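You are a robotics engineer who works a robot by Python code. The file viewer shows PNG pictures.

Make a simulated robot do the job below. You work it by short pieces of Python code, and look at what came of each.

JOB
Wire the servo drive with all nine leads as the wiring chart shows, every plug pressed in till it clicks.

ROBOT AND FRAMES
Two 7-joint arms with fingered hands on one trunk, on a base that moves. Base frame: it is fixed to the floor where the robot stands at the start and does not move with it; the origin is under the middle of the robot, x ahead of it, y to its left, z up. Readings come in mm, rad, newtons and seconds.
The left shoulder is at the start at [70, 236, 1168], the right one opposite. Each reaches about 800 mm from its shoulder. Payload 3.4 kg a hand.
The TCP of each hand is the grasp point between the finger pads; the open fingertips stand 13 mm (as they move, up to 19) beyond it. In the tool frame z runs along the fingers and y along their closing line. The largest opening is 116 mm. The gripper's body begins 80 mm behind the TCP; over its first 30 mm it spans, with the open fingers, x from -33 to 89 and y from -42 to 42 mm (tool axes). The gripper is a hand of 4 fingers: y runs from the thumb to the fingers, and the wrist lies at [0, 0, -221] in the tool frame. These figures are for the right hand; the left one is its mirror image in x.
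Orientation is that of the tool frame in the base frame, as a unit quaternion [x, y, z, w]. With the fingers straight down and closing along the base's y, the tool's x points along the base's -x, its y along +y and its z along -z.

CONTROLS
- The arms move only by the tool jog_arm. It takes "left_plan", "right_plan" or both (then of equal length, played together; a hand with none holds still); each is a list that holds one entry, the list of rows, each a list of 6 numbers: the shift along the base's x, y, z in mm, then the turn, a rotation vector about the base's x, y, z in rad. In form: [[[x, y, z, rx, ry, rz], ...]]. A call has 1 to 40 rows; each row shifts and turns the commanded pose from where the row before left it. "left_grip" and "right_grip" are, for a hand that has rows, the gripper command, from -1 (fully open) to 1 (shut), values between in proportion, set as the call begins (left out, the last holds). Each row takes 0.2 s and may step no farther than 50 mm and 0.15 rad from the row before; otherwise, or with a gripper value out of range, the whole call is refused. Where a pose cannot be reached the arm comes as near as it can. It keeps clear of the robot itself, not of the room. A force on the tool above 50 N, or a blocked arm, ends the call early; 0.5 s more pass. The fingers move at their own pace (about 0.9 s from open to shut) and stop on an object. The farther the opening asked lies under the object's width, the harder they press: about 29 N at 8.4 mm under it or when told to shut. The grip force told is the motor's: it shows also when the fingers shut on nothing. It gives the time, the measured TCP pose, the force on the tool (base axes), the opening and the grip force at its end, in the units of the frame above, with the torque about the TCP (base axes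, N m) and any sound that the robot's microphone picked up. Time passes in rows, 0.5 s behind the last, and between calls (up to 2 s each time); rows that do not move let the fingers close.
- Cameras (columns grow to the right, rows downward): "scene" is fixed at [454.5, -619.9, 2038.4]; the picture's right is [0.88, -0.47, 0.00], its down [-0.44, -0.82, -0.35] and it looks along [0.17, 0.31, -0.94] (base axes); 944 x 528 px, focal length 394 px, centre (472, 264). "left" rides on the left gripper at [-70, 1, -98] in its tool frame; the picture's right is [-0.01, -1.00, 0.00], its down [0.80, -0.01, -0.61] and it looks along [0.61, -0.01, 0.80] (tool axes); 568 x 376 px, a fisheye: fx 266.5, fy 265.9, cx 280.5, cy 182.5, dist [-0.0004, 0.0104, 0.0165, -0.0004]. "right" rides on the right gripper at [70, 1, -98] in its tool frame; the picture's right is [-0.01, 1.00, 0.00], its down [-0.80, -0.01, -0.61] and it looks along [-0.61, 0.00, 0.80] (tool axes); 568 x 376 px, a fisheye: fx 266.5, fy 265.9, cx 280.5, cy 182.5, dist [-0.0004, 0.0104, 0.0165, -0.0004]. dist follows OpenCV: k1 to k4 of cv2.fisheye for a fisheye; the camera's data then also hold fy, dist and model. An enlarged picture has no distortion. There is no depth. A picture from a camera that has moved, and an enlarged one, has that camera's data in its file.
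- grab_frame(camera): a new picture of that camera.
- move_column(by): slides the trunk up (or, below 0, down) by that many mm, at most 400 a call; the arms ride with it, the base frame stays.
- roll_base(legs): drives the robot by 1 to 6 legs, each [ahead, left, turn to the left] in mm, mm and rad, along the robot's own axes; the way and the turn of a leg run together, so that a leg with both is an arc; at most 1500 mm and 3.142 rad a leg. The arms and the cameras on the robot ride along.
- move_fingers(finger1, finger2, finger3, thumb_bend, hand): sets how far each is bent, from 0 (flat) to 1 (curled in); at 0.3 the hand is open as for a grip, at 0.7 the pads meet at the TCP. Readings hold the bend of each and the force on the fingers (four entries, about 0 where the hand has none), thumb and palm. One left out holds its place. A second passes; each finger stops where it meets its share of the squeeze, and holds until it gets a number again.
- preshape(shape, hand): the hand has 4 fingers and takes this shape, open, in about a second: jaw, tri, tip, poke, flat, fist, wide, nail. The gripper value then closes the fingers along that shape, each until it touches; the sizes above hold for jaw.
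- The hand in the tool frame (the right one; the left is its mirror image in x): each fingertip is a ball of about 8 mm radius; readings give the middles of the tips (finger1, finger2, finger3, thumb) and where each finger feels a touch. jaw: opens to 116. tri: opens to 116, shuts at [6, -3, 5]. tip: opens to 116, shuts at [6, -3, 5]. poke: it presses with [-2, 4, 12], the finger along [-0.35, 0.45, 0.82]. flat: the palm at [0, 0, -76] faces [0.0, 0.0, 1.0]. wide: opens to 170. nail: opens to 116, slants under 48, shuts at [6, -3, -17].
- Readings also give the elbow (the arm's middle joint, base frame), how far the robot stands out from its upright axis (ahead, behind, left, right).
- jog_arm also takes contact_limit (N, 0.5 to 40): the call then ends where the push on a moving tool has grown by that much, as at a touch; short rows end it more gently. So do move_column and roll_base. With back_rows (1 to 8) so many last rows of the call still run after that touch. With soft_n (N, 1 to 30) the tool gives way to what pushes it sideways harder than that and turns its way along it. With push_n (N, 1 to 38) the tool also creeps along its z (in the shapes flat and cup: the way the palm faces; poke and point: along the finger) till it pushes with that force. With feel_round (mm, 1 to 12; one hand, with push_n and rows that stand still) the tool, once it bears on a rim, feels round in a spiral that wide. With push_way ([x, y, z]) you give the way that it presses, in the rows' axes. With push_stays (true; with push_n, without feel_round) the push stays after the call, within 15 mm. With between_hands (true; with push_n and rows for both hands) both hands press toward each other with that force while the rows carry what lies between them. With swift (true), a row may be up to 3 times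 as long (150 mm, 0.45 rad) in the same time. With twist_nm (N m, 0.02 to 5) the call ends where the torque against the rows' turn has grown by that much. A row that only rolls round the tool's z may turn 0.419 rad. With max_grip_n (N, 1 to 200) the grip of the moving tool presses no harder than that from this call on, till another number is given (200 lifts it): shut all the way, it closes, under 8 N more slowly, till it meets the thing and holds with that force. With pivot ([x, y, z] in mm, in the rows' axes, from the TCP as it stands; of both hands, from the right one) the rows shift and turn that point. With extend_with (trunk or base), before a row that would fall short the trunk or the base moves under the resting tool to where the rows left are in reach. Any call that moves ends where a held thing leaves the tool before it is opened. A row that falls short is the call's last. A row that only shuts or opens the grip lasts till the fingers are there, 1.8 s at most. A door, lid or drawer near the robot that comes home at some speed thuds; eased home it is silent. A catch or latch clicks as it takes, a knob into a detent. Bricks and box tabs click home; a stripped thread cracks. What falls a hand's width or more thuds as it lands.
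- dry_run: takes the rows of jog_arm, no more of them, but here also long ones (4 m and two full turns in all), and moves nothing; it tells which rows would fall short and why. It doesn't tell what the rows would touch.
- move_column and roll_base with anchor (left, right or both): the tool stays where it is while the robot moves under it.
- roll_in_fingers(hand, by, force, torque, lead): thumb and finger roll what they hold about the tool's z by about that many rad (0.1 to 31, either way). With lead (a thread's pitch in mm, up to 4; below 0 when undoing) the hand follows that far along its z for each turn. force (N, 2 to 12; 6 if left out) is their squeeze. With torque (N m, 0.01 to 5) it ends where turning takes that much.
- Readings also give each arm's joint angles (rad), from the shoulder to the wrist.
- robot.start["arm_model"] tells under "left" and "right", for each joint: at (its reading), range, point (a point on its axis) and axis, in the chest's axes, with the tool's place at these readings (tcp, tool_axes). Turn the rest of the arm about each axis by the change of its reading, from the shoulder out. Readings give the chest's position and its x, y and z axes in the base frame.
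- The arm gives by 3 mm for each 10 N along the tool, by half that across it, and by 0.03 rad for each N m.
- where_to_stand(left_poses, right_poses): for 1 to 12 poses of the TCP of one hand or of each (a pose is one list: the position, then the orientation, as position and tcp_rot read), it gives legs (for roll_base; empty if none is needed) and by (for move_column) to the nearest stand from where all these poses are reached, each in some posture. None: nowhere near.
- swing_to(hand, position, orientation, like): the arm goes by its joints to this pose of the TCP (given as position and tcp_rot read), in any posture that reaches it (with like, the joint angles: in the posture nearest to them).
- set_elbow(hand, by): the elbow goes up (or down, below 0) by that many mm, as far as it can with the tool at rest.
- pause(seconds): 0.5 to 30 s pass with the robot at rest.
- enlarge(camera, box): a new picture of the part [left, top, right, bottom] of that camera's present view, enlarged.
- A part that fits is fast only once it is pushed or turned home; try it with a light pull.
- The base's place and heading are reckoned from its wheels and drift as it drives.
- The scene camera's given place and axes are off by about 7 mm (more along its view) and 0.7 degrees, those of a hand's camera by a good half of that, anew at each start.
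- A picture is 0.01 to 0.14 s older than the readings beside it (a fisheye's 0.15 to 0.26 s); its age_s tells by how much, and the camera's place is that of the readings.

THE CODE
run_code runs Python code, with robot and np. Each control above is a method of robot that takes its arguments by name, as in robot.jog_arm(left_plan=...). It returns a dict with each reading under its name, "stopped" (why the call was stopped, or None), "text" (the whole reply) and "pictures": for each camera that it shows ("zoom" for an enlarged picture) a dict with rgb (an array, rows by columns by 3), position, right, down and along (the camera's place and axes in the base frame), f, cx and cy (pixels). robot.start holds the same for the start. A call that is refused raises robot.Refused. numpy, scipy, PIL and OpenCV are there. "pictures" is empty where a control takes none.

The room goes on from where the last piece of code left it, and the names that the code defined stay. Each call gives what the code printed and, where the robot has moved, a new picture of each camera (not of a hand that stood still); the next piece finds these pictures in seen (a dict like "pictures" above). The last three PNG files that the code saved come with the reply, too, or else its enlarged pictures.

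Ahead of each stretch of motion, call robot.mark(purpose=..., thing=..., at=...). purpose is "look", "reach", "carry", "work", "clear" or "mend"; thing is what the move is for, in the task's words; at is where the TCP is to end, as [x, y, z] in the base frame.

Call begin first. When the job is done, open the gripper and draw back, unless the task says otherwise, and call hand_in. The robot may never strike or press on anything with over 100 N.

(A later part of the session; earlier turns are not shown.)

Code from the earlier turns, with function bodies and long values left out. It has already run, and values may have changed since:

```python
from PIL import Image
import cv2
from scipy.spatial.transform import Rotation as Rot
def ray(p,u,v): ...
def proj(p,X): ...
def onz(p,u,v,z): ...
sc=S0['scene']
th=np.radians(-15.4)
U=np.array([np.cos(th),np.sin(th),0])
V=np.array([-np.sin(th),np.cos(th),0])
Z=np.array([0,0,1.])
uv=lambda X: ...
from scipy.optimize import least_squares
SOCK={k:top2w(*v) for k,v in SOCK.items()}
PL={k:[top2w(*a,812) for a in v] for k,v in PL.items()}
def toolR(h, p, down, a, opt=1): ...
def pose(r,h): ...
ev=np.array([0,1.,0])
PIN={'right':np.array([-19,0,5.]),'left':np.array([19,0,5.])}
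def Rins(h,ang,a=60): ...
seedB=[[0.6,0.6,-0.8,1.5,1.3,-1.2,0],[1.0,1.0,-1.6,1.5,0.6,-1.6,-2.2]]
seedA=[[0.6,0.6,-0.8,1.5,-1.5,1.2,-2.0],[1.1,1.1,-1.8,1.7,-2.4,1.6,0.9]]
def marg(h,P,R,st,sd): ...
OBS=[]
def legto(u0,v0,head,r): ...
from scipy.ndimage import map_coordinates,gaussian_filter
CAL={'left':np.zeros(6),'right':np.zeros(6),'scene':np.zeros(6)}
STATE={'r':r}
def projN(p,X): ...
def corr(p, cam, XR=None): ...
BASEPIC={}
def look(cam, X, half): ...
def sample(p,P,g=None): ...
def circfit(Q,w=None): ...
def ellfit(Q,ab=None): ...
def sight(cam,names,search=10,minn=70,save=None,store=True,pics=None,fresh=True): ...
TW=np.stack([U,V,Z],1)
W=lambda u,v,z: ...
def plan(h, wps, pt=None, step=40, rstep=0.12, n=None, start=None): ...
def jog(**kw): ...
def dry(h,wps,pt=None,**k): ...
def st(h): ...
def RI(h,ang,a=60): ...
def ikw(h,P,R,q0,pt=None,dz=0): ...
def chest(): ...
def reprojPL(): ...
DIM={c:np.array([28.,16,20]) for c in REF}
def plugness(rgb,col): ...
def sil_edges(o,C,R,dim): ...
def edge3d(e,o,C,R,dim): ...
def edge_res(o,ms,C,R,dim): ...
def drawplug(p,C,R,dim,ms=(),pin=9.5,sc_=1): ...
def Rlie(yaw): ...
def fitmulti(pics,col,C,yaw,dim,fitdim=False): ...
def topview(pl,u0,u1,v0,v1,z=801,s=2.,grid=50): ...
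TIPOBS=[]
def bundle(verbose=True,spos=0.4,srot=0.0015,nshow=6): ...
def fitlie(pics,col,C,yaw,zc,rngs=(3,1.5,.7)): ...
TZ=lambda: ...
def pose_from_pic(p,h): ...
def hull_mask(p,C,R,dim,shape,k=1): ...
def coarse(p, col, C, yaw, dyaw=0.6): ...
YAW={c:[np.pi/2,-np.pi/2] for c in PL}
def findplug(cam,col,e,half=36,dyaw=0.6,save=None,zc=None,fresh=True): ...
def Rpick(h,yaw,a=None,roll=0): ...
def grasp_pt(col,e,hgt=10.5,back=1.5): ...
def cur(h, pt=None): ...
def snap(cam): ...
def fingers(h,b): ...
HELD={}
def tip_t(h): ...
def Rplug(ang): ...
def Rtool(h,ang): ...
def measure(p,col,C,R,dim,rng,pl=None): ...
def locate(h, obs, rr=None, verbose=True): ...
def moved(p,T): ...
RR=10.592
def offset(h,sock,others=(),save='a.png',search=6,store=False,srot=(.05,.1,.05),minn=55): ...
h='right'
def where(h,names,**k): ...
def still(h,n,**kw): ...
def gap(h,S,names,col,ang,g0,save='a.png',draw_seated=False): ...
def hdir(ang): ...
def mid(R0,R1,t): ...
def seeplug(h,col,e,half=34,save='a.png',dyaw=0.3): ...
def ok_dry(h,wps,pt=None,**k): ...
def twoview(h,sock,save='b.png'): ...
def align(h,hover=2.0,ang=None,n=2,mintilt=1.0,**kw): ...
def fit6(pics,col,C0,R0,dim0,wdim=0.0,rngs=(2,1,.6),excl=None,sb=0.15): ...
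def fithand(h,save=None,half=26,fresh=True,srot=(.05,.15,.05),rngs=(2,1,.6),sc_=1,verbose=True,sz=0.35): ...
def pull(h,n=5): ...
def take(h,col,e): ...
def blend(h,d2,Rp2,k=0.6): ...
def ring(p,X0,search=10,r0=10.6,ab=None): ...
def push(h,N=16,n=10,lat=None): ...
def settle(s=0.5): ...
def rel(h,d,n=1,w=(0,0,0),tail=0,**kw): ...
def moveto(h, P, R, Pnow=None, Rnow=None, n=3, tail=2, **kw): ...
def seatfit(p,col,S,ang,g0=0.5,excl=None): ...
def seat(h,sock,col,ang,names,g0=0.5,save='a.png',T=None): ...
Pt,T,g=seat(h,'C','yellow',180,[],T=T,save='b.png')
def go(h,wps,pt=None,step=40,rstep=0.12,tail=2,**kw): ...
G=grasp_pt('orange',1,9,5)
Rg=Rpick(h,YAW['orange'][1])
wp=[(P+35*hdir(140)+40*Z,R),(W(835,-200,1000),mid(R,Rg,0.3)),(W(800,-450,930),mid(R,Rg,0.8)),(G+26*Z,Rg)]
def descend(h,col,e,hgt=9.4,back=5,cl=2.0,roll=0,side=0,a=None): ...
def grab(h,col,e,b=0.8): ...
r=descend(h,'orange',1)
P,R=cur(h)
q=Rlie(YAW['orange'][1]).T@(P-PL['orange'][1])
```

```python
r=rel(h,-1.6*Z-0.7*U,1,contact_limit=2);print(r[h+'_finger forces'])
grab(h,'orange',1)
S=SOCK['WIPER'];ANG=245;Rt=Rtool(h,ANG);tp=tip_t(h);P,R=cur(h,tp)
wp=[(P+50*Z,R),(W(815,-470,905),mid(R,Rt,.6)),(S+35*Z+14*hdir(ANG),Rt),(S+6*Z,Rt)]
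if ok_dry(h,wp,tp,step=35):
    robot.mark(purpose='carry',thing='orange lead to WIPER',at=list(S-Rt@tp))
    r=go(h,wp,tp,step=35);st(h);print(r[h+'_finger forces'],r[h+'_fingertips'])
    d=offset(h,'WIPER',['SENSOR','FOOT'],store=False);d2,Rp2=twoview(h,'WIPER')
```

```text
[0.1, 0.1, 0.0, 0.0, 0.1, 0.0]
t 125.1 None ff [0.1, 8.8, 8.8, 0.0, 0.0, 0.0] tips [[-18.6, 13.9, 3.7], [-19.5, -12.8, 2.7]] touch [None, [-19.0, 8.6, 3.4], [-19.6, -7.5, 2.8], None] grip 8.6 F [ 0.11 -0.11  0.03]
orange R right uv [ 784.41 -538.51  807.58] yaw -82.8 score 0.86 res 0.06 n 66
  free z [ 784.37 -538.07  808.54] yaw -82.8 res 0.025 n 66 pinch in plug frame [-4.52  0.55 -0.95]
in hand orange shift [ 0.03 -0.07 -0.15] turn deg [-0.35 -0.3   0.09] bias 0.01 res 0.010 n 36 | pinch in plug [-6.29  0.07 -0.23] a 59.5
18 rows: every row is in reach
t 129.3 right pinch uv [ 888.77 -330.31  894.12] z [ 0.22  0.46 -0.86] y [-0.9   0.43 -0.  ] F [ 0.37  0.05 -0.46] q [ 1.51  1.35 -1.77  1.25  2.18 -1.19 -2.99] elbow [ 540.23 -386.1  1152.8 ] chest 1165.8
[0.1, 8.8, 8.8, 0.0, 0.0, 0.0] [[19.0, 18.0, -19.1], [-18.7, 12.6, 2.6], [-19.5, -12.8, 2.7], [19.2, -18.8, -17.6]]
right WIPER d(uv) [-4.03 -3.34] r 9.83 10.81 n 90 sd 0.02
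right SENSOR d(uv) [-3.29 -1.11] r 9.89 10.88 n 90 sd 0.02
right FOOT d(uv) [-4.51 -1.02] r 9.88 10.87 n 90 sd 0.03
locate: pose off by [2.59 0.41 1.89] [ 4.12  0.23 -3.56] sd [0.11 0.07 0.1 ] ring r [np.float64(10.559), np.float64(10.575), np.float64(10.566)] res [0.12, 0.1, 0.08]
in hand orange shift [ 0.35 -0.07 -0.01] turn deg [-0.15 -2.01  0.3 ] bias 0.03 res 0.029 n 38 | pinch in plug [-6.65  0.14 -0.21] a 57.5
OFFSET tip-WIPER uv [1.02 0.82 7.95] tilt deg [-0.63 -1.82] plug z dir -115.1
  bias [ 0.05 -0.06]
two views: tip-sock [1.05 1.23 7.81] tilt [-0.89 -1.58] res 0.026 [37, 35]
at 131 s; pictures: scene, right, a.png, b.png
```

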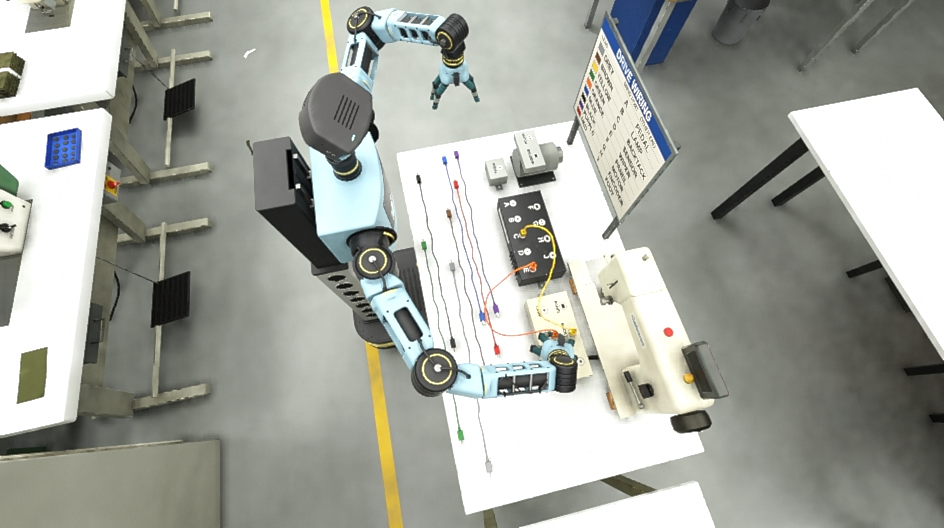

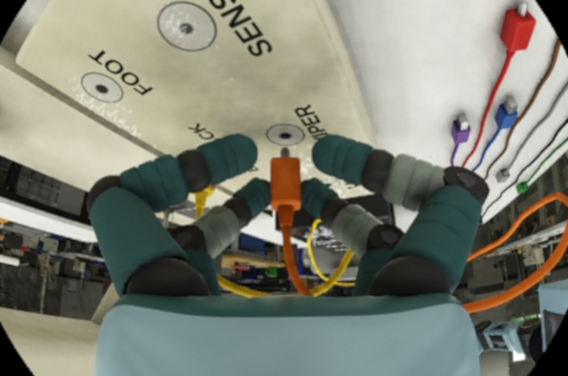

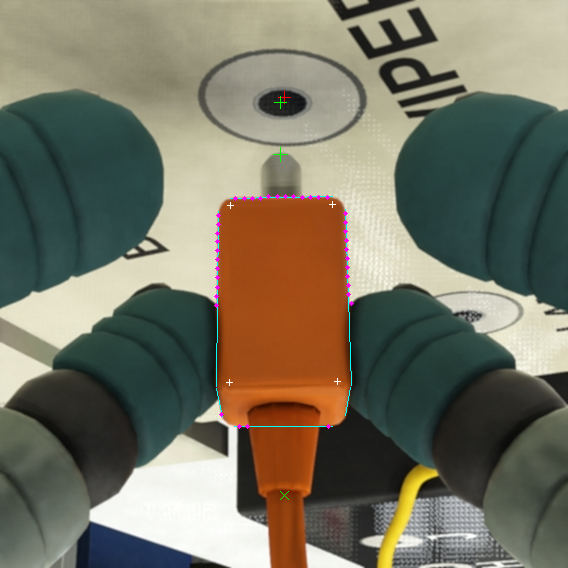

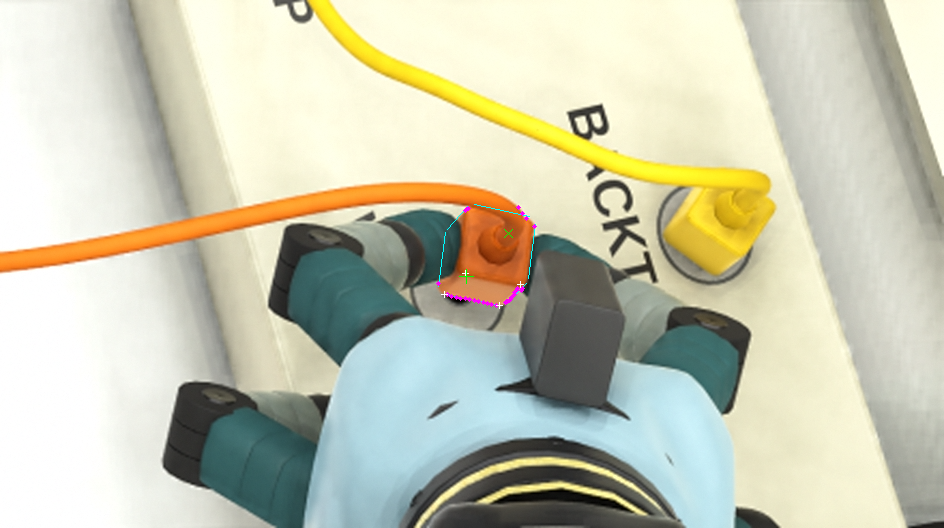

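```python
def align(h,hover=2.0,ang=None,n=2,mintilt=1.0,tail=2,**kw):
    H=HELD[h];Rp=H['Rp'];w=np.cross(Rp[:,0],-Z)
    if np.linalg.norm(w)<np.radians(mintilt):w=0*w
    if ang is not None:
        e=np.radians(ang)-np.arctan2(Rp[:,2]@V,Rp[:,2]@U);e=(e+np.pi)%(2*np.pi)-np.pi
        if abs(e)>np.radians(0.7):w=(Rot.from_rotvec(e*Z)*Rot.from_rotvec(w)).as_rotvec()
    t=H['Rt']@tip_t(h);dx=-H['d']+hover*Z+t-Rot.from_rotvec(w).apply(t)
    n=max(n,int(np.ceil(np.linalg.norm(w)/0.08)))
    return rel(h,dx,n,w,tail,**kw)
blend(h,d2,Rp2)
robot.mark(purpose='work',thing='orange plug into WIPER',at=list(pose(STATE['r'],h)[0]-HELD[h]['d']-9.5*Z))
r=align(h,2.5,ang=234);st(h)
d=offset(h,'WIPER',['SENSOR','FOOT'],minn=45);d2,Rp2=twoview(h,'WIPER')
```

```text
t 131.9 right pinch uv [ 886.77 -333.8   887.98] z [ 0.32  0.43 -0.84] y [-0.81  0.59  0.  ] F [ 0.57  0.28 -0.55] q [ 1.48  1.45 -1.77  1.38  2.17 -1.03 -2.81] elbow [ 514.06 -395.8  1154.1 ] chest 1165.7
right WIPER d(uv) [-1.28 -2.08] r 9.94 10.93 n 81 sd 0.02
right SENSOR d(uv) [-1.31 -0.42] r 9.99 10.99 n 90 sd 0.02
right FOOT d(uv) [-2.04 -0.5 ] r 9.98 10.98 n 86 sd 0.03
locate: pose off by [-0.03 -0.01  1.25] [1.74 1.   1.76] sd [0.11 0.07 0.09] ring r [np.float64(10.613), np.float64(10.646), np.float64(10.624)] res [0.08, 0.04, 0.04]
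in hand orange shift [ 0.21 -0.03  0.01] turn deg [-0.4   0.69 -0.39] bias 0.01 res 0.021 n 41 | pinch in plug [-6.5   0.1  -0.24] a 58.2
OFFSET tip-WIPER uv [-1.   -0.85  2.09] tilt deg [0.15 0.7 ] plug z dir -125.6
  bias [ 0.12 -0.1 ]
two views: tip-sock [-0.53 -0.47  1.58] tilt [-0.76 -1.06] res 0.056 [37, 38]
at 132 s; pictures: scene, right, a.png, b.png
```

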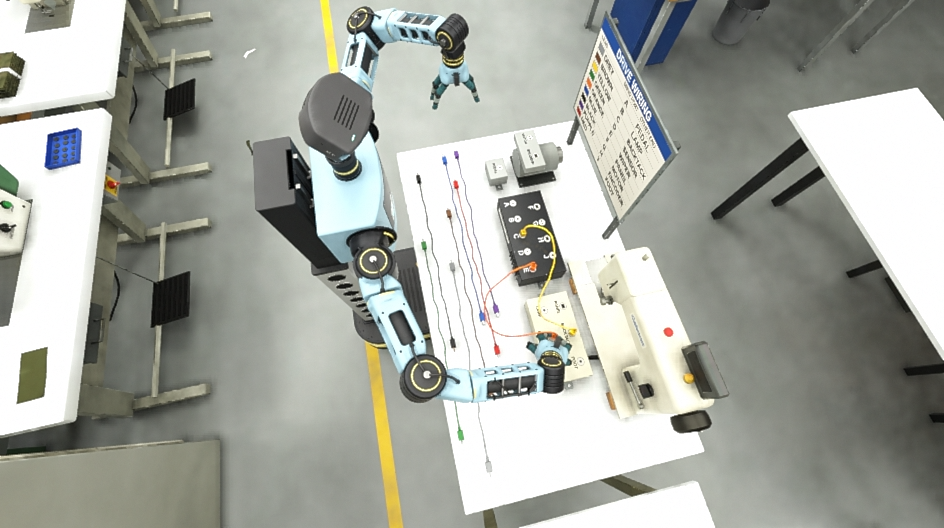

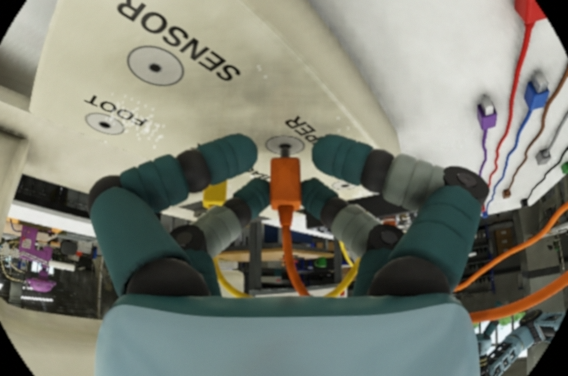

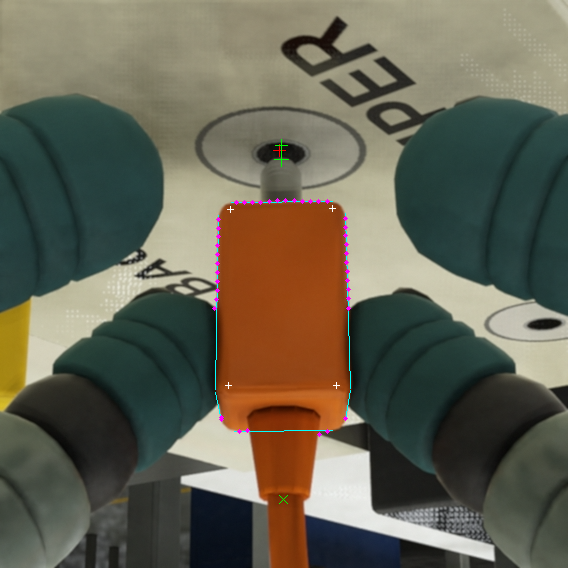

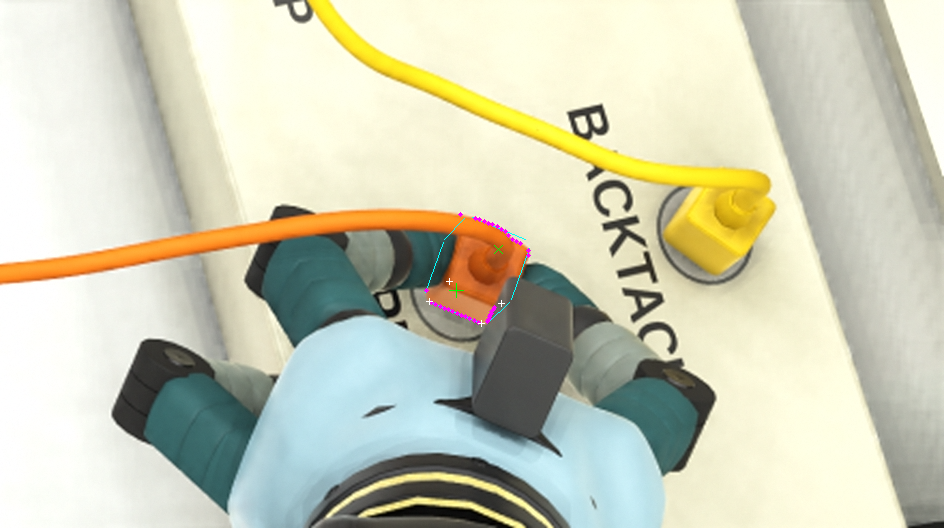

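```python
blend(h,d2,Rp2,0.5)
ok=push(h,16,12,-HELD[h]['d']);print('snap',ok)
snap(h);z,p=look(h,S+15*Z,36);Image.fromarray(p['rgb']).save('b.png')
```

```text
!! None ['heard: snap']
t 135.1 right pinch uv [ 887.87 -331.78  873.96] z [ 0.32  0.43 -0.84] y [-0.8   0.59 -0.  ] F [-0.08 -1.31  9.87] q [ 1.44  1.43 -1.77  1.36  2.2  -0.99 -2.84] elbow [ 519.95 -391.17 1152.9 ] chest 1164.5
[0.0, 11.6, 12.2, 0.0, 0.0, 0.1] [[-18.8, 13.4, 2.4], [-19.5, -12.8, 2.7]] F end [-0.23 -1.41 11.9 ]
snap True
at 135 s; pictures: scene, right, b.png
```

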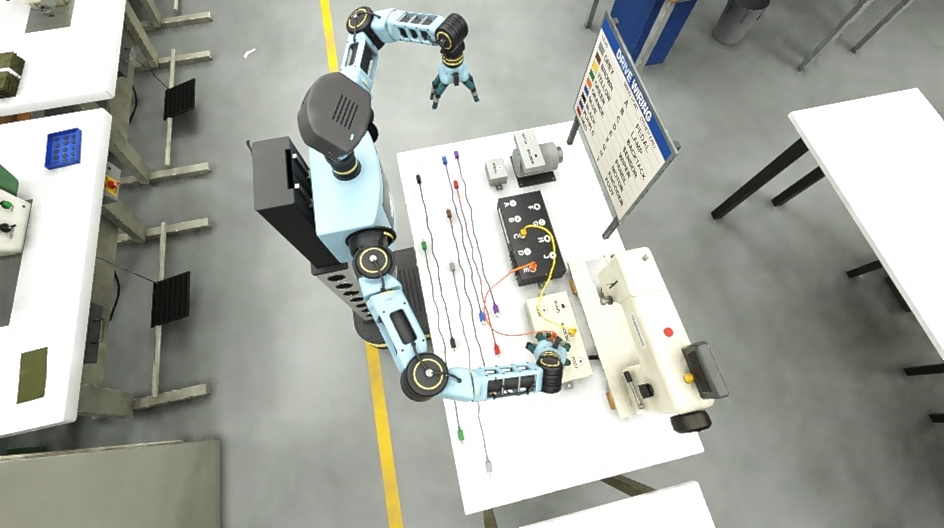

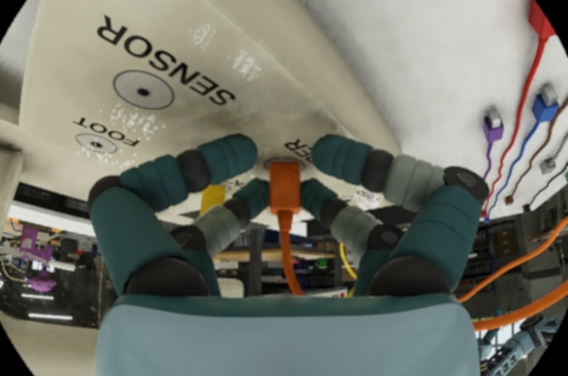

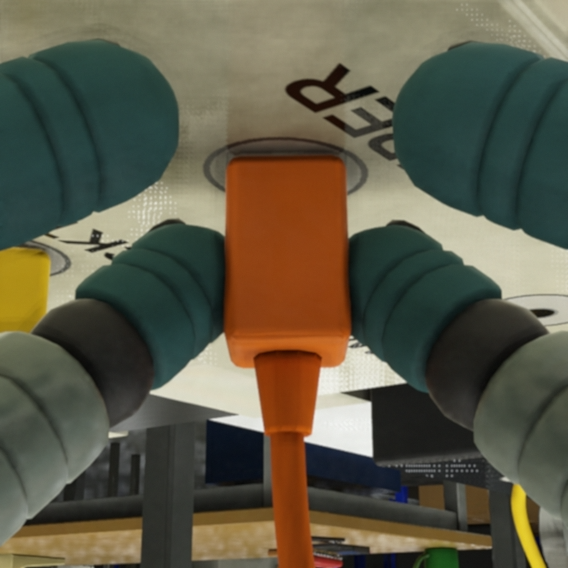

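```python
def finish(h,sock,col,ang,names,b=0.61,dopull=True):
    if dopull:
        robot.mark(purpose='work',thing='light pull on the %s plug'%col,at=list(pose(STATE['r'],h)[0]+3*Z));pull(h,4)
    robot.mark(purpose='clear',thing='%s plug'%col,at=list(pose(STATE['r'],h)[0]))
    fingers(h,b)
    return seat(h,sock,col,ang,names)
Pt,T,g=finish(h,'WIPER','orange',234,['SENSOR','FOOT'])
snap('scene');zs,ps=look('scene',W(830,-170,860),200);Image.fromarray(ps['rgb']).save('b.png')
snap('left');z,pl_=look('left',W(800,-150,880),220);Image.fromarray(pl_['rgb']).save('c.png')
```

```text
pull: rose 4.4 F [-0.54  0.47 -7.6 ] mean [-0.51, -0.28, 1.12] [0.0, 8.3, 7.7, 0.0, 0.0, 0.0]
t 137.3 None ff [0.1, 0.1, 0.0, 0.0, 0.0, 0.1] tips [[-18.6, 20.5, 5.3], [-19.3, -22.5, 3.8]] touch None grip 0.1 F [-0.2  -0.06 -1.84]
right SENSOR d(uv) [-2.34 -1.1 ] r 9.96 10.95 n 90 sd 0.02
right FOOT d(uv) [-3.31 -1.03] r 9.96 10.95 n 87 sd 0.02
locate: pose off by [1.28 0.76 0.95] [-0.04 -0.4  -0.79] sd [0.22 0.06 0.21] ring r [np.float64(10.595), np.float64(10.6)] res [0.02, 0.02]
pinch rel socket [ 0.54  0.61 20.68]
orange seat gap 0.23 lateral [-0.    0.01] tilt [-1.   -0.93] dir -126 bias 0.05 res 0.024 n 78
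at 137 s; pictures: scene, right, a.png, b.png, c.png
```

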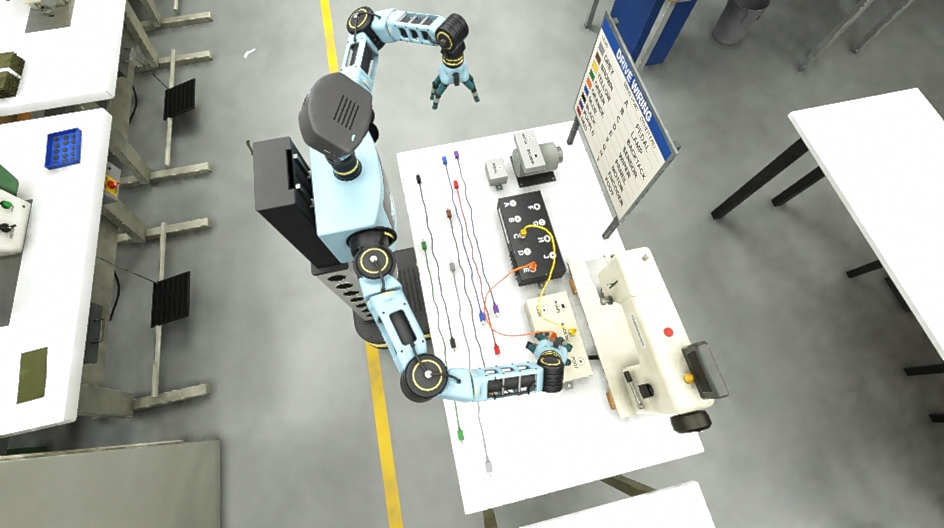

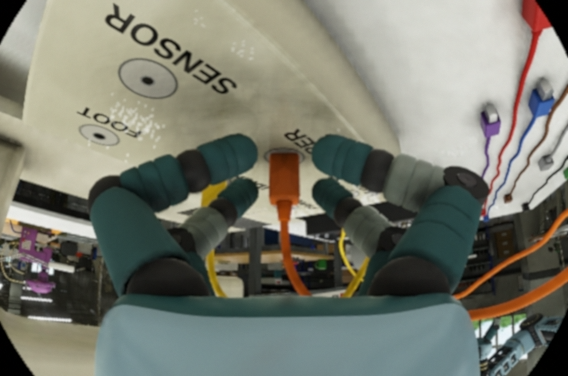

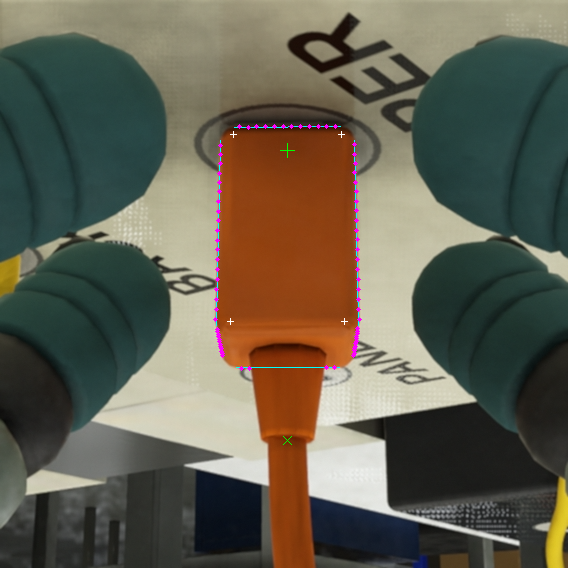

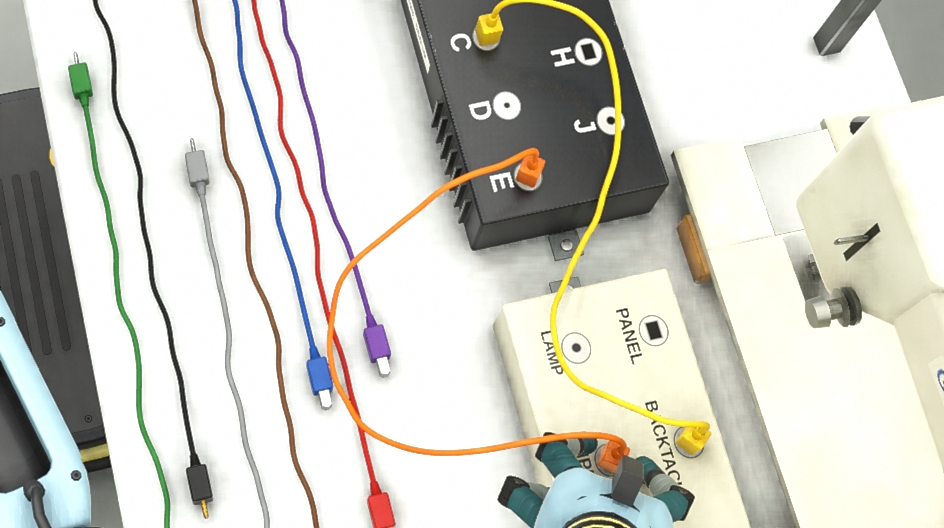

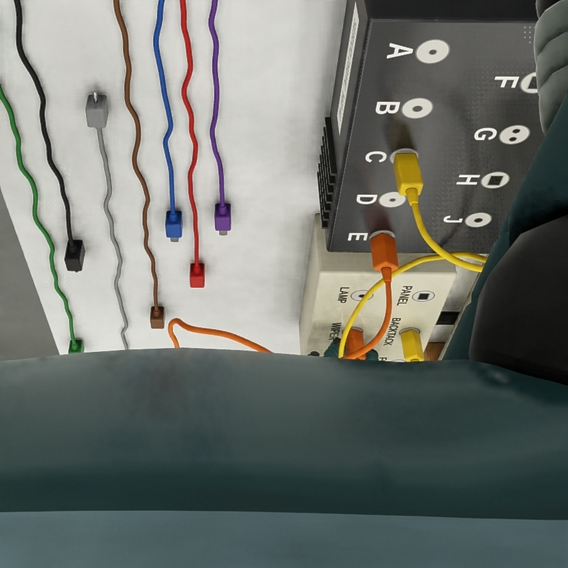

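```python
def projF(p,X):
    D=np.asarray(X,float)-p['position'];x=D@p['right'];y=D@p['down'];w=D@p['along']
    r_=np.hypot(x,y)+1e-9;t=np.arctan2(r_,w);k=p['dist'];rd=t*(1+k[0]*t**2+k[1]*t**4+k[2]*t**6+k[3]*t**8)
    return np.stack([p['cx']+p['f']*rd*x/r_,p['cy']+p['fy']*rd*y/r_],-1)
def carve(col,ps,others,zr=(800,1060),step=22,thr=0.5):
    m=plugness(ps['rgb'],col)>0.6
    dt=cv2.distanceTransform(m.astype(np.uint8),cv2.DIST_L2,3);ys,xs=np.nonzero((dt>=1.2)&(dt>=cv2.dilate(dt,np.ones((3,3)))-.01))
    pts=[]
    for x_,y_ in zip(xs,ys):
        if all(abs(x_-a)+abs(y_-b)>step*1.6 for a,b in pts):pts.append((x_,y_))
    MK=[plugness(p['rgb'],col) for p in others];zs=np.arange(*zr,1.);out=[]
    for x_,y_ in pts:
        o,d=ray(ps,x_,y_);X=o+np.outer((zs-o[2])/d[2],d);txt=''
        for p,mk in zip(others,MK):
            q=projF(p,X) if 'model' in p else projN(p,X)
            v=map_coordinates(mk,[q[:,1],q[:,0]],order=1,cval=0)>thr;i=np.nonzero(v)[0]
            if len(i):
                for gq in np.split(i,np.nonzero(np.diff(i)>1)[0]+1):txt+=' '+str(uv(X[gq].mean(0)).round(0).astype(int));out.append(X[gq].mean(0))
            txt+=' |'
        if len(txt)>2*len(others):print((int(x_),int(y_)),txt)
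    return out
snap('right');pr_=corr(BASEPIC['right'],'right')
print('orange');o_=carve('orange',ps,[pl_,pr_])
print('yellow');o_=carve('yellow',ps,[pl_,pr_])
```

```text
orange
(254, 4)  [723 103 810] [709  34 954] | [715  63 894] [712  50 921] [705  15 994] |
(261, 37)  [723  75 803] [709  10 946] | [714  34 894] [711  19 926] [704  -9 988] |
(271, 64)  [725  50 803] [711 -14 950] | [716  11 891] [713  -4 926] [707 -29 984] |
(279, 92)  [725  19 814] [710 -42 962] | [714 -27 925] [708 -50 980] |
(280, 127)  [720  -7 804] [707 -59 936] [706 -65 952] | [716 -22 842] [709 -53 922] [704 -73 974] |
(290, 153)  [723 -30 802] [709 -84 946] | [719 -46 846] [711 -75 922] [706 -93 970] |
(517, 157)  [ 881 -103  888] [ 865 -125  954] | |
(299, 180)  [725 -55 804] | [713 -96 920] [ 708 -112  966] |
(439, 191)  | [ 805 -135  946] [ 804 -138  955] |
(308, 207)  [727 -79 802] [724 -88 830] | [726 -79 803] [ 715 -117  920] [ 710 -132  962] |
(419, 208)  [ 788 -144  946] | [ 788 -144  946] [ 784 -153  974] |
(686, 219)  | [1011 -161  825] [ 989 -179  892] [ 985 -183  904] [ 977 -189  928] |
(398, 224)  [ 772 -150  938] | [ 772 -150  936] [ 767 -161  972] |
(315, 236)  [ 725 -108  816] [ 713 -144  931] | [ 715 -139  917] [ 711 -152  957] |
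(377, 241)  [ 756 -157  930] | [ 759 -149  904] [ 758 -152  915] [ 756 -156  928] [ 751 -168  967] |
(695, 247)  | [1014 -183  816] [ 988 -202  893] [ 978 -209  922] |
(357, 258)  [ 739 -165  926] | [ 740 -164  924] [ 735 -175  961] |
(317, 270)  [ 721 -132  804] | [ 722 -131  800] [ 711 -162  908] [ 707 -173  947] |
(339, 284)  [ 730 -161  854] [ 727 -167  878] [ 723 -178  916] | [ 723 -178  915] [ 719 -187  951] |
(325, 306)  [ 721 -161  802] [ 710 -191  913] | [ 721 -161  802] [ 711 -188  904] |
(332, 336)  [ 721 -186  800] [ 711 -210  901] [ 710 -212  910] | [ 721 -186  801] [ 711 -210  899] |
(343, 361)  [ 724 -208  804] [ 715 -228  894] [ 713 -232  910] | [ 724 -207  802] |
(350, 390)  [ 724 -231  803] [ 716 -248  888] [ 714 -252  905] | [ 724 -230  802] |
(357, 419)  [ 724 -253  802] [ 721 -259  831] [ 716 -268  880] | [ 724 -254  803] |
(586, 434)  | [ 861 -323  932] |
(377, 436)  [ 732 -275  832] [ 727 -283  879] | [ 734 -272  817] |
(404, 447)  [ 744 -295  877] | [ 749 -288  838] |
(616, 448)  [ 892 -329  874] | [ 893 -328  870] [ 883 -333  911] [ 882 -334  916] [ 879 -335  926] |
(484, 449)  [ 798 -310  887] | [ 791 -317  928] [ 788 -319  944] |
(436, 452)  [ 765 -303  878] | [ 767 -301  866] [ 760 -309  915] |
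(368, 463)  [ 722 -290  817] [ 717 -299  870] | [ 723 -289  807] [ 720 -295  844] |
(300, 474)  [ 672 -284  801] | |
(376, 493)  [ 723 -313  812] [ 718 -320  863] | [ 724 -312  806] |
yellow
(507, 0)  [897   5 934] [894   1 942] [882 -20 990] | |
(544, 0)  [923  -3 938] [921  -6 944] | |
(593, 24)  | [959 -22 918] |
(489, 26)  [890   8 886] [876 -17 943] | |
(608, 47)  | [961 -47 928] |
(615, 76)  | [982 -45 859] [961 -69 924] |
(618, 109)  [962 -88 904] | [968 -81 884] [953 -98 932] |
(617, 144)  [ 958 -109  887] [ 956 -112  894] | [ 957 -110  889] [ 944 -124  933] |
(530, 151)  [907 -81 828] [ 886 -108  910] | |
(504, 163)  [ 860 -119  930] | |
(610, 173)  [ 948 -128  880] [ 929 -148  944] | [ 940 -137  906] |
(429, 199)  | [ 795 -142  954] [ 791 -151  982] |
(601, 201)  [ 940 -143  862] [ 937 -146  872] [ 918 -166  940] | [ 937 -146  870] [ 922 -161  924] |
(409, 215)  | [ 780 -148  946] |
(687, 217)  | [ 990 -178  892] |
(591, 227)  [ 942 -146  806] [ 935 -153  832] [ 924 -163  869] [ 909 -179  926] | [ 909 -179  926] |
(389, 231)  | [ 765 -153  934] [ 759 -165  976] |
(695, 247)  [1002 -192  852] | [ 978 -209  922] |
(368, 248)  | [ 751 -154  910] |
(578, 252)  [ 927 -163  802] [ 909 -180  870] | [ 897 -193  917] |
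(567, 277)  [ 894 -199  875] [ 882 -210  922] | [ 885 -207  910] |
(555, 304)  [ 876 -220  890] | |
(332, 315)  | [ 714 -196  906] |
(555, 340)  [ 865 -249  903] | |
(565, 368)  [ 868 -268  896] | |
(335, 378)  [ 706 -239  896] | |
(585, 387)  [ 885 -280  866] | [ 877 -286  900] [ 872 -290  923] |
(611, 398)  [ 908 -287  839] [ 895 -296  892] | [ 890 -299  910] |
(637, 409)  [ 930 -296  818] | |
(663, 420)  [ 950 -307  807] | |
(569, 434)  | [ 852 -318  920] |
(695, 434)  [ 951 -331  874] | [ 953 -330  865] [ 940 -336  911] [ 934 -339  928] |
(507, 445)  | [ 805 -319  937] [ 803 -320  948] |
(474, 450)  | [ 786 -313  913] [ 786 -314  916] [ 785 -314  920] [ 785 -315  923] |
(433, 452)  | [ 758 -309  915] |
at 137 s; pictures: none, as the robot has not moved
```

```python
for c,e in(('blue',0),('blue',1),('red',0),('purple',0),('purple',1),('black',0),('black',1)):
    print(c,e,uv(PL[c][e]))
def scan(h,P,R,u0,v0,zs=(1170,1210,1250,1290,1330)):
    sd=seedA if h=='left' else seedB
    return ' '.join('%4.2f'%m if m>0 else '  - ' for m in [marg(h,P,R,[u0,v0,z],sd) for z in zs])
for u0,v0 in((400,-130),(380,-150),(400,-90)):
    print(u0,v0)
    for c,e in(('blue',0),('blue',1),('red',0),('purple',1),('black',1)):
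        print(' %-7s%s'%(c,'LR'[e]),scan('left',uv(PL[c][e]),toolR('left',ev*(1-2*e),-Z,60),u0,v0))
    print(' blueR-300',scan('left',np.array([704,-300,808.]),toolR('left',-ev,-Z,60),u0,v0))
    for s,an in(('F',-90),('PANEL',90),('J',90),('H',90),('G',90)):
        print(' %-5s%3d'%(s,an),scan('left',uv(SOCK[s])+[0,0,18],Rins('left',an,57),u0,v0))
```

```text
blue 0 [705.18 388.9  807.  ]
blue 1 [ 704.56 -214.59  807.  ]
red 0 [724.47 278.02 807.  ]
purple 0 [754.27 402.81 807.  ]
purple 1 [ 748.04 -197.95  806.93]
black 0 [597.54 328.28 807.  ]
black 1 [ 597.44 -275.5   807.  ]
400 -130
 blue   L 0.14 0.15 0.17 0.19 0.23
 blue   R 0.51 0.63 0.44 0.51 0.40
 red    L 0.05 0.11 0.18 0.25 0.33
 purple R 0.59 0.47 0.46 0.37   - 
 black  R   -  0.39 0.47 0.57 0.72
 blueR-300 0.69 0.75 0.72 0.43 0.40
 F    -90 0.35 0.40 0.45 0.46   - 
 PANEL 90 0.48 0.43 0.36   -    - 
 J     90 0.83 0.87 0.83 0.76 0.62
 H     90 0.79 0.84 0.88 0.86 0.66
 G     90 0.75 0.79 0.83 0.82 0.60
380 -150
 blue   L 0.15 0.15 0.17 0.20 0.24
 blue   R 0.54 0.49 0.51 0.44 0.33
 red    L 0.07 0.14 0.21 0.29 0.37
 purple R 0.48 0.43 0.38 0.27   - 
 black  R 0.38 0.50 0.58 0.70 0.66
 blueR-300 0.70 0.79 0.58 0.41 0.32
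 F    -90 0.37 0.42 0.48   -    - 
 PANEL 90 0.47 0.41   -    -    - 
 J     90 0.79 0.83 0.78 0.63   - 
 H     90 0.75 0.79 0.82 0.64   - 
 G     90 0.69 0.74 0.75   -    - 
400 -90
 blue   L 0.08 0.16 0.24 0.26 0.29
 blue   R 0.58 0.70 0.60 0.39 0.41
 red    L 0.08 0.11 0.16 0.21 0.28
 purple R 0.69 0.55 0.44 0.39   - 
 black  R   -  0.32 0.39 0.50 0.63
 blueR-300 0.63 0.62 0.58 0.49 0.34
 F    -90 0.32 0.37 0.40   -    - 
 PANEL 90 0.31 0.25   -    -    - 
 J     90 0.82 0.78 0.73 0.65 0.53
 H     90 0.82 0.86 0.87 0.80 0.64
 G     90 0.78 0.83 0.87 0.86 0.65
at 137 s; pictures: none, as the robot has not moved
```

```python
P,R=cur('right');Rp_=TW@Rins('right',215,75)
wp=[(P+38*hdir(234)+40*Z,R),(W(790,-400,1010),Rp_)]
robot.mark(purpose='clear',thing='orange lead',at=list(wp[-1][0]))
if ok_dry('right',wp):
    r=go('right',wp,tail=0);st('right')
    robot.mark(purpose='reach',thing='blue lead',at=list(W(770,170,1153)))
    r=robot.move_column(by=85);STATE['r']=r
    leg=legto(400,-120,th,r);print(leg)
    r=robot.roll_base(legs=[leg]);STATE['r']=r;print(r['stopped'],r['robot x, y, heading'],uv(np.r_[r['robot x, y, heading'][:2],0]))
    r=robot.preshape(shape='nail',hand='left')
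    r=jog(left_plan=[[0,0,0,0,0,0]],left_grip=0.6)
    r=fingers('left',0.6);st('left');print(r['left_fingertips'])
```

```text
7 rows: every row is in reach
t 139.2 right pinch uv [ 791.13 -398.39 1012.04] z [ 0.21  0.15 -0.97] y [-0.57  0.82 -0.  ] F [-0.49 -0.86  0.4 ] q [ 1.62  1.77 -1.43  1.72  1.75 -1.55 -2.21] elbow [ 429.44 -399.61 1166.5 ] chest 1165.0
[9.847847762307877, -231.20578237993792, 0.00021929519287328114]
None [347.8, -218.9, -0.271] [ 393.44 -118.68    0.  ]
t 147.5 None ff [0.0, 0.0, 0.0, 0.1, 0.0, 0.0] tips [[19.7, 10.1, -5.4], [19.3, -10.1, -5.4]] touch None grip 0.0 F [0.17 0.04 0.29]
t 147.5 left pinch uv [ 768.37  171.48 1154.74] z [-0. -0. -1.] y [-1.  0.  0.] F [0.17 0.04 0.29] q [ 1.87  1.35 -1.44  2.1  -1.29  1.9   0.81] elbow [ 551.34  379.02 1279.1 ] chest 1247.9
[[-18.5, 18.8, -17.1], [19.7, 10.1, -5.4], [19.3, -10.1, -5.4], [-19.1, -20.6, -17.3]]
at 148 s; pictures: scene, right, left
```

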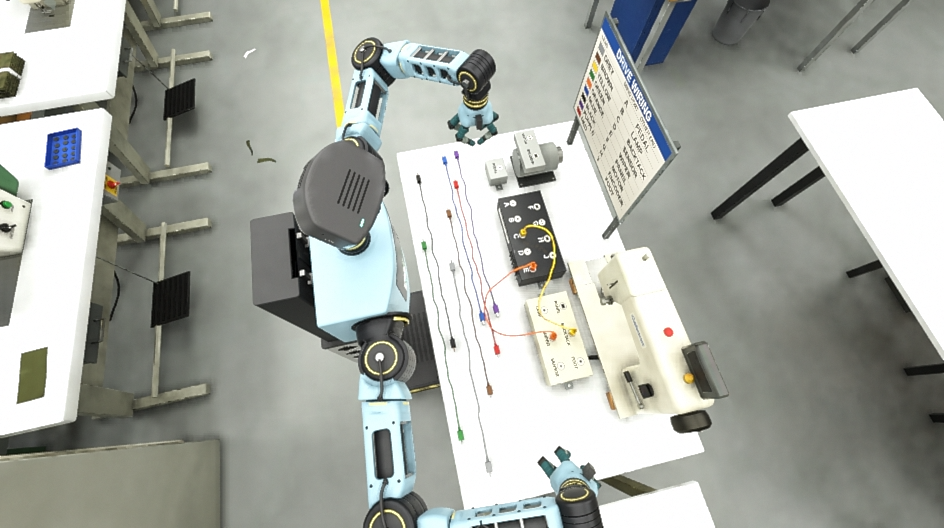

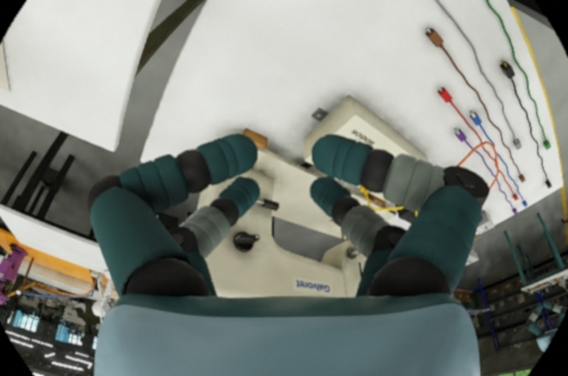

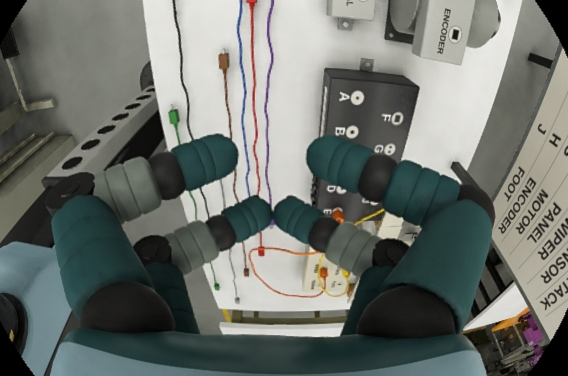

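```python
h='left'
settle(1.2);print(STATE['r']['left_fingertips'])
def drift(h,ob):
    X,R=pose_from_pic(BASEPIC[h],h);c=CAL[h];Rw=R@Rot.from_rotvec(c[3:]).as_matrix()@R.T
    O=[(o['o']+R@c[:3],Rw@o['d'],SOCK[n],o['ang']) for n,o in ob.items()];M=np.mean([s for _,_,s,_ in O],0)
    def f(y):
        D=Rot.from_rotvec([0,0,y[3]]);out=[[y[3]/0.01]]
        for o,d,S,a in O:
            S2=M+D.apply(S-M)+y[:3];out+=[np.cross(S2-o,d)/0.1,[(a*np.linalg.norm(S2-o)-RR)/0.05]]
        return np.concatenate(out)
    s=least_squares(f,np.zeros(4),loss='soft_l1',f_scale=2);print('drift',TW.T@s.x[:3],'turn mrad %.1f'%(s.x[3]*1000),'rms',np.sqrt((s.fun**2).mean()));return M,s.x
def apply_drift(M,y):
    global U,V,TW,th
    D=Rot.from_rotvec([0,0,y[3]]).as_matrix();t=np.r_[y[:2],0];F=lambda X:M+D@(X-M)+t
    for n in SOCK:SOCK[n]=F(SOCK[n])
    for c in PL:PL[c]=[F(P) for P in PL[c]]
    th+=y[3];U=D@U;V=D@V;TW=np.stack([U,V,Z],1)
    o=sc['position'];CAL['scene']=np.r_[F(o+CAL['scene'][:3])-o,Rot.from_matrix(D@Rot.from_rotvec(CAL['scene'][3:]).as_matrix()).as_rotvec()]
    for ob in OBS:
        if ob['cam']!='scene':ob['o']=F(ob['o']);ob['d']=D@ob['d'];ob['XR']=(F(ob['XR'][0]),D@ob['XR'][1])
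ob=sight(h,['A','B','F','PEDAL','WIPER','SENSOR','FOOT'],12,store=False,minn=60,save='a.png')
M,y=drift(h,ob)
for zz in(940,945,950):
    SOCK['ENCODER']=onz(corr(sc,'scene'),*proj(corr(sc,'scene'),SOCK['ENCODER']),zz);print(zz);oe=sight(h,['ENCODER'],12,store=False,minn=50,fresh=False)
```

```text
[[-18.5, 18.8, -17.1], [19.4, 21.8, 5.5], [19.8, -22.2, 5.3], [-19.1, -20.6, -17.3]]
left A d(uv) [ 2.77 -0.84] r 10.20 11.22 n 90 sd 0.03
left B d(uv) [ 2.78 -1.17] r 10.15 11.17 n 90 sd 0.03
left F d(uv) [ 3.17 -1.03] r 10.12 11.13 n 90 sd 0.03
left FOOT d(uv) [ 3.47 -4.38] r 10.03 11.04 n 62 sd 0.03
drift [2.05 0.03 2.51] turn mrad 0.6 rms 0.7750768792287966
940
left ENCODER d(uv) [-0.06  6.93] r 9.85 10.83 n 90 sd 0.02
945
left ENCODER d(uv) [-1.82 10.32] r 9.69 10.66 n 90 sd 0.02
950
at 149 s; pictures: scene, a.png
```

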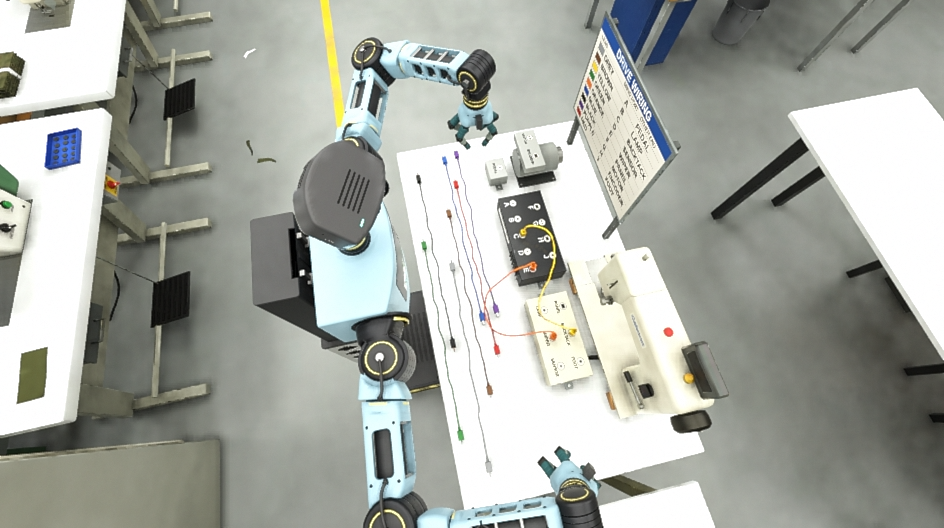

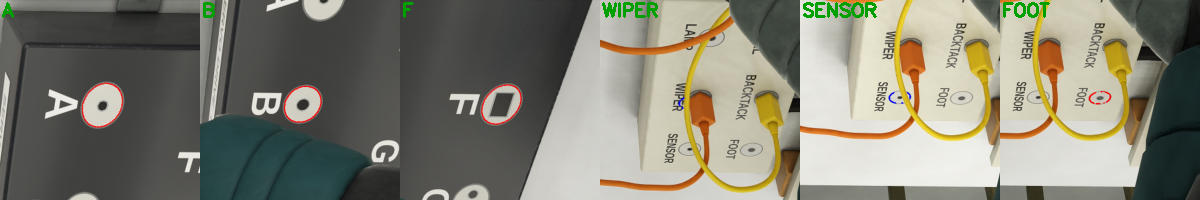

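```python
y[3]=0;apply_drift(M,y)
for n in('ENCODER','MOTOR'):SOCK[n]=onz(corr(sc,'scene'),*proj(corr(sc,'scene'),SOCK[n]),930)
ob=sight(h,['A','B','F','ENCODER'],8,minn=80,fresh=False)
X,R=pose_from_pic(BASEPIC[h],h);tips=np.array(STATE['r']['left_fingertips'])
z=robot.enlarge(camera='left',box=[200,105,345,250])['pictures']['zoom'];zt=corr(z,'left')
im=cv2.resize(zt['rgb'],None,fx=2,fy=2,interpolation=cv2.INTER_CUBIC)
for t_ in tips:
    P=X+R@t_;q=projN(zt,P);rr=8*zt['f']/((P-zt['position'])@zt['along'])
    cv2.circle(im,tuple(int(v) for v in q*2+.5),int(rr*2),(255,0,0),1);print(q*2,rr*2)
Image.fromarray(im).save('a.png')
bundle(spos=1.2,srot=0.002)
for n in('ENCODER','MOTOR','F','PANEL'):print(n,uv(SOCK[n]))
```

```text
left A d(uv) [ 0.73 -0.86] r 10.20 11.22 n 90 sd 0.02
left B d(uv) [ 0.72 -1.2 ] r 10.15 11.17 n 89 sd 0.03
left F d(uv) [ 1.13 -1.06] r 10.12 11.13 n 87 sd 0.03
left ENCODER d(uv) [1.02 0.08] r 10.15 11.16 n 90 sd 0.02
[151.47 391.71] 171.50263865500378
[249.16 701.69] 118.57043240362756
[900.35 714.07] 118.21878254431428
[997.14 391.5 ] 171.96118510127397
left [ 3.45 -4.    2.7 ] [ 0.14  0.69 -4.24] sd [0.91 1.02 1.06] [1.7  1.59 1.93]
right [ 1.56 -1.55 -6.26] [ 4.08 -0.06  1.  ] sd [0.53 0.4  0.68] [1.16 1.36 1.44]
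scene [-1.47 -7.5  -6.02] [ 2.6  -7.77 -0.1 ] sd [3.45 2.15 1.95] [1.77 2.92 1.55]
rms 0.029 max 0.090 B right z [868.84 858.78 848.83 928.71] [0.67 0.7  0.71 0.84] C [891.03   6.54 868.84]
   (23.7, 'right') [-0.23  0.74 -0.15] [-0.25  1.15  0.01]
   (35.9, 'right') [ 0.38 -0.52 -1.07] [ 1.2  -0.21 -2.57]
   (44.4, 'right') [1.43 0.03 0.95] [ 0.21  0.3  -0.76]
   (79.1, 'right') [-0.33 -0.42  1.48] [ 0.2  -0.04 -0.12]
   (92.3, 'right') [-0.01 -0.46  0.19] [-2.47 -0.14  4.75]
   (148.7, 'left') [ 0.06  0.07 -1.18] [ 0.42  0.39 -0.03]
ENCODER [998.54 252.36 928.71]
MOTOR [998.7  328.41 928.71]
F [966.29  96.36 868.84]
PANEL [ 950.5  -248.46  858.78]
at 149 s; pictures: a.png
```

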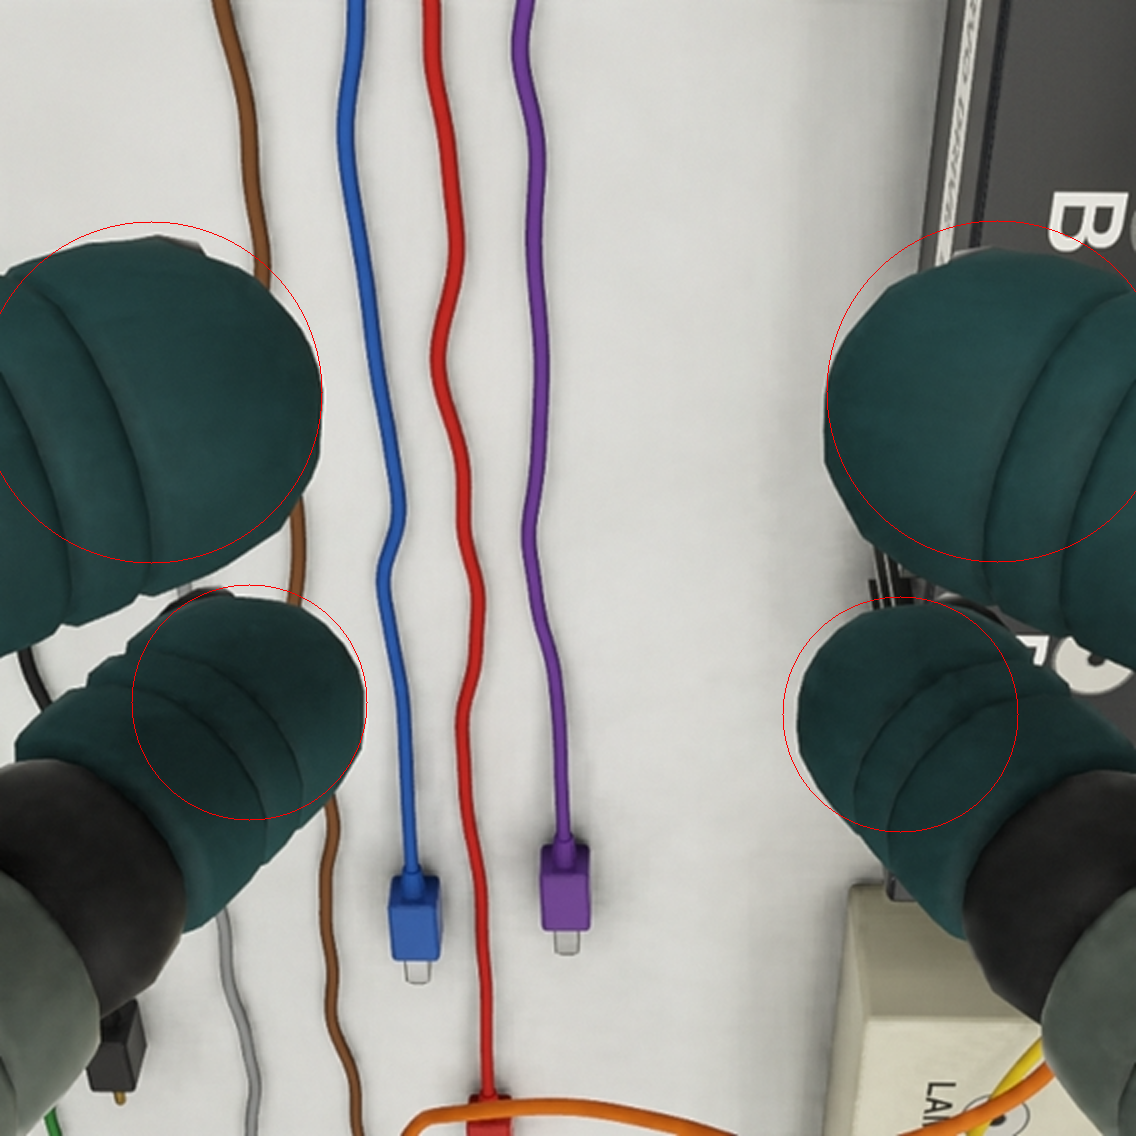

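```python
for t_,px in zip(tips,[(151,408),(247,712),(913,722),(995,415)]):
    o,d=ray(z,px[0]/2-.25,px[1]/2-.25);TIPOBS.append(('left',t_,R.T@(o-X),R.T@d))
OBS[:]=[o for o in OBS if o['t']!=92.3]
bundle(spos=1.2,srot=0.002,nshow=3)
p,im=findplug('scene','blue',0,half=45,save='b.png',dyaw=0.2)
G=grasp_pt('blue',0,9,5);Rg=Rpick(h,YAW['blue'][0]);P,R=cur(h)
wp=[(W(715,350,930),mid(R,Rg,0.75)),(G+26*Z,Rg)]
if ok_dry(h,wp+[(G,Rg)]):
    robot.mark(purpose='reach',thing='blue lead',at=list(G-Rg@PIN[h]))
    r=go(h,wp);st(h)
    seeplug(h,'blue',0,half=40)
```

```text
left [ 3.59 -3.81  2.57] [-0.18  0.77 -5.15] sd [0.61 0.46 0.78] [1.66 1.57 1.88]
right [ 1.4  -1.66 -6.26] [3.44 0.95 0.72] sd [0.54 0.41 0.67] [1.18 1.45 1.52]
scene [-1.65 -7.9  -6.19] [ 2.64 -8.13  0.75] sd [3.46 2.16 1.93] [1.76 2.93 1.53]
rms 0.024 max 0.056 B scene z [868.85 858.77 848.85 928.66] [0.61 0.64 0.66 0.78] C [890.95   6.51 868.85]
   (44.4, 'right') [1.57 0.12 0.98] [-0.43  0.3  -0.45]
   (79.1, 'right') [-0.43 -0.45  1.52] [-0.11 -0.03  0.04]
   (148.7, 'left') [ 0.05  0.1  -1.17] [0.41 0.52 0.24]
blue L scene uv [707.09 388.16 806.85] yaw 89.5 score 0.87 res 0.11 n 79
13 rows: every row is in reach
t 151.7 left pinch uv [705.55 384.37 831.63] z [ 0.    0.87 -0.5 ] y [-1.    0.01  0.01] F [ 0.46  0.4  -1.04] q [ 1.11  1.19 -2.06  1.91 -2.67  1.76  1.16] elbow [ 571.86  361.02 1179.4 ] chest 1250.5
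blue L left uv [707.18 388.1  806.85] yaw 90.0 score 0.89 res 0.10 n 78
  free z [707.13 388.97 804.59] yaw 90.0 res 0.048 n 75 pinch in plug frame [-5.56  0.04 26.74]
at 152 s; pictures: scene, left, b.png, a.png
```

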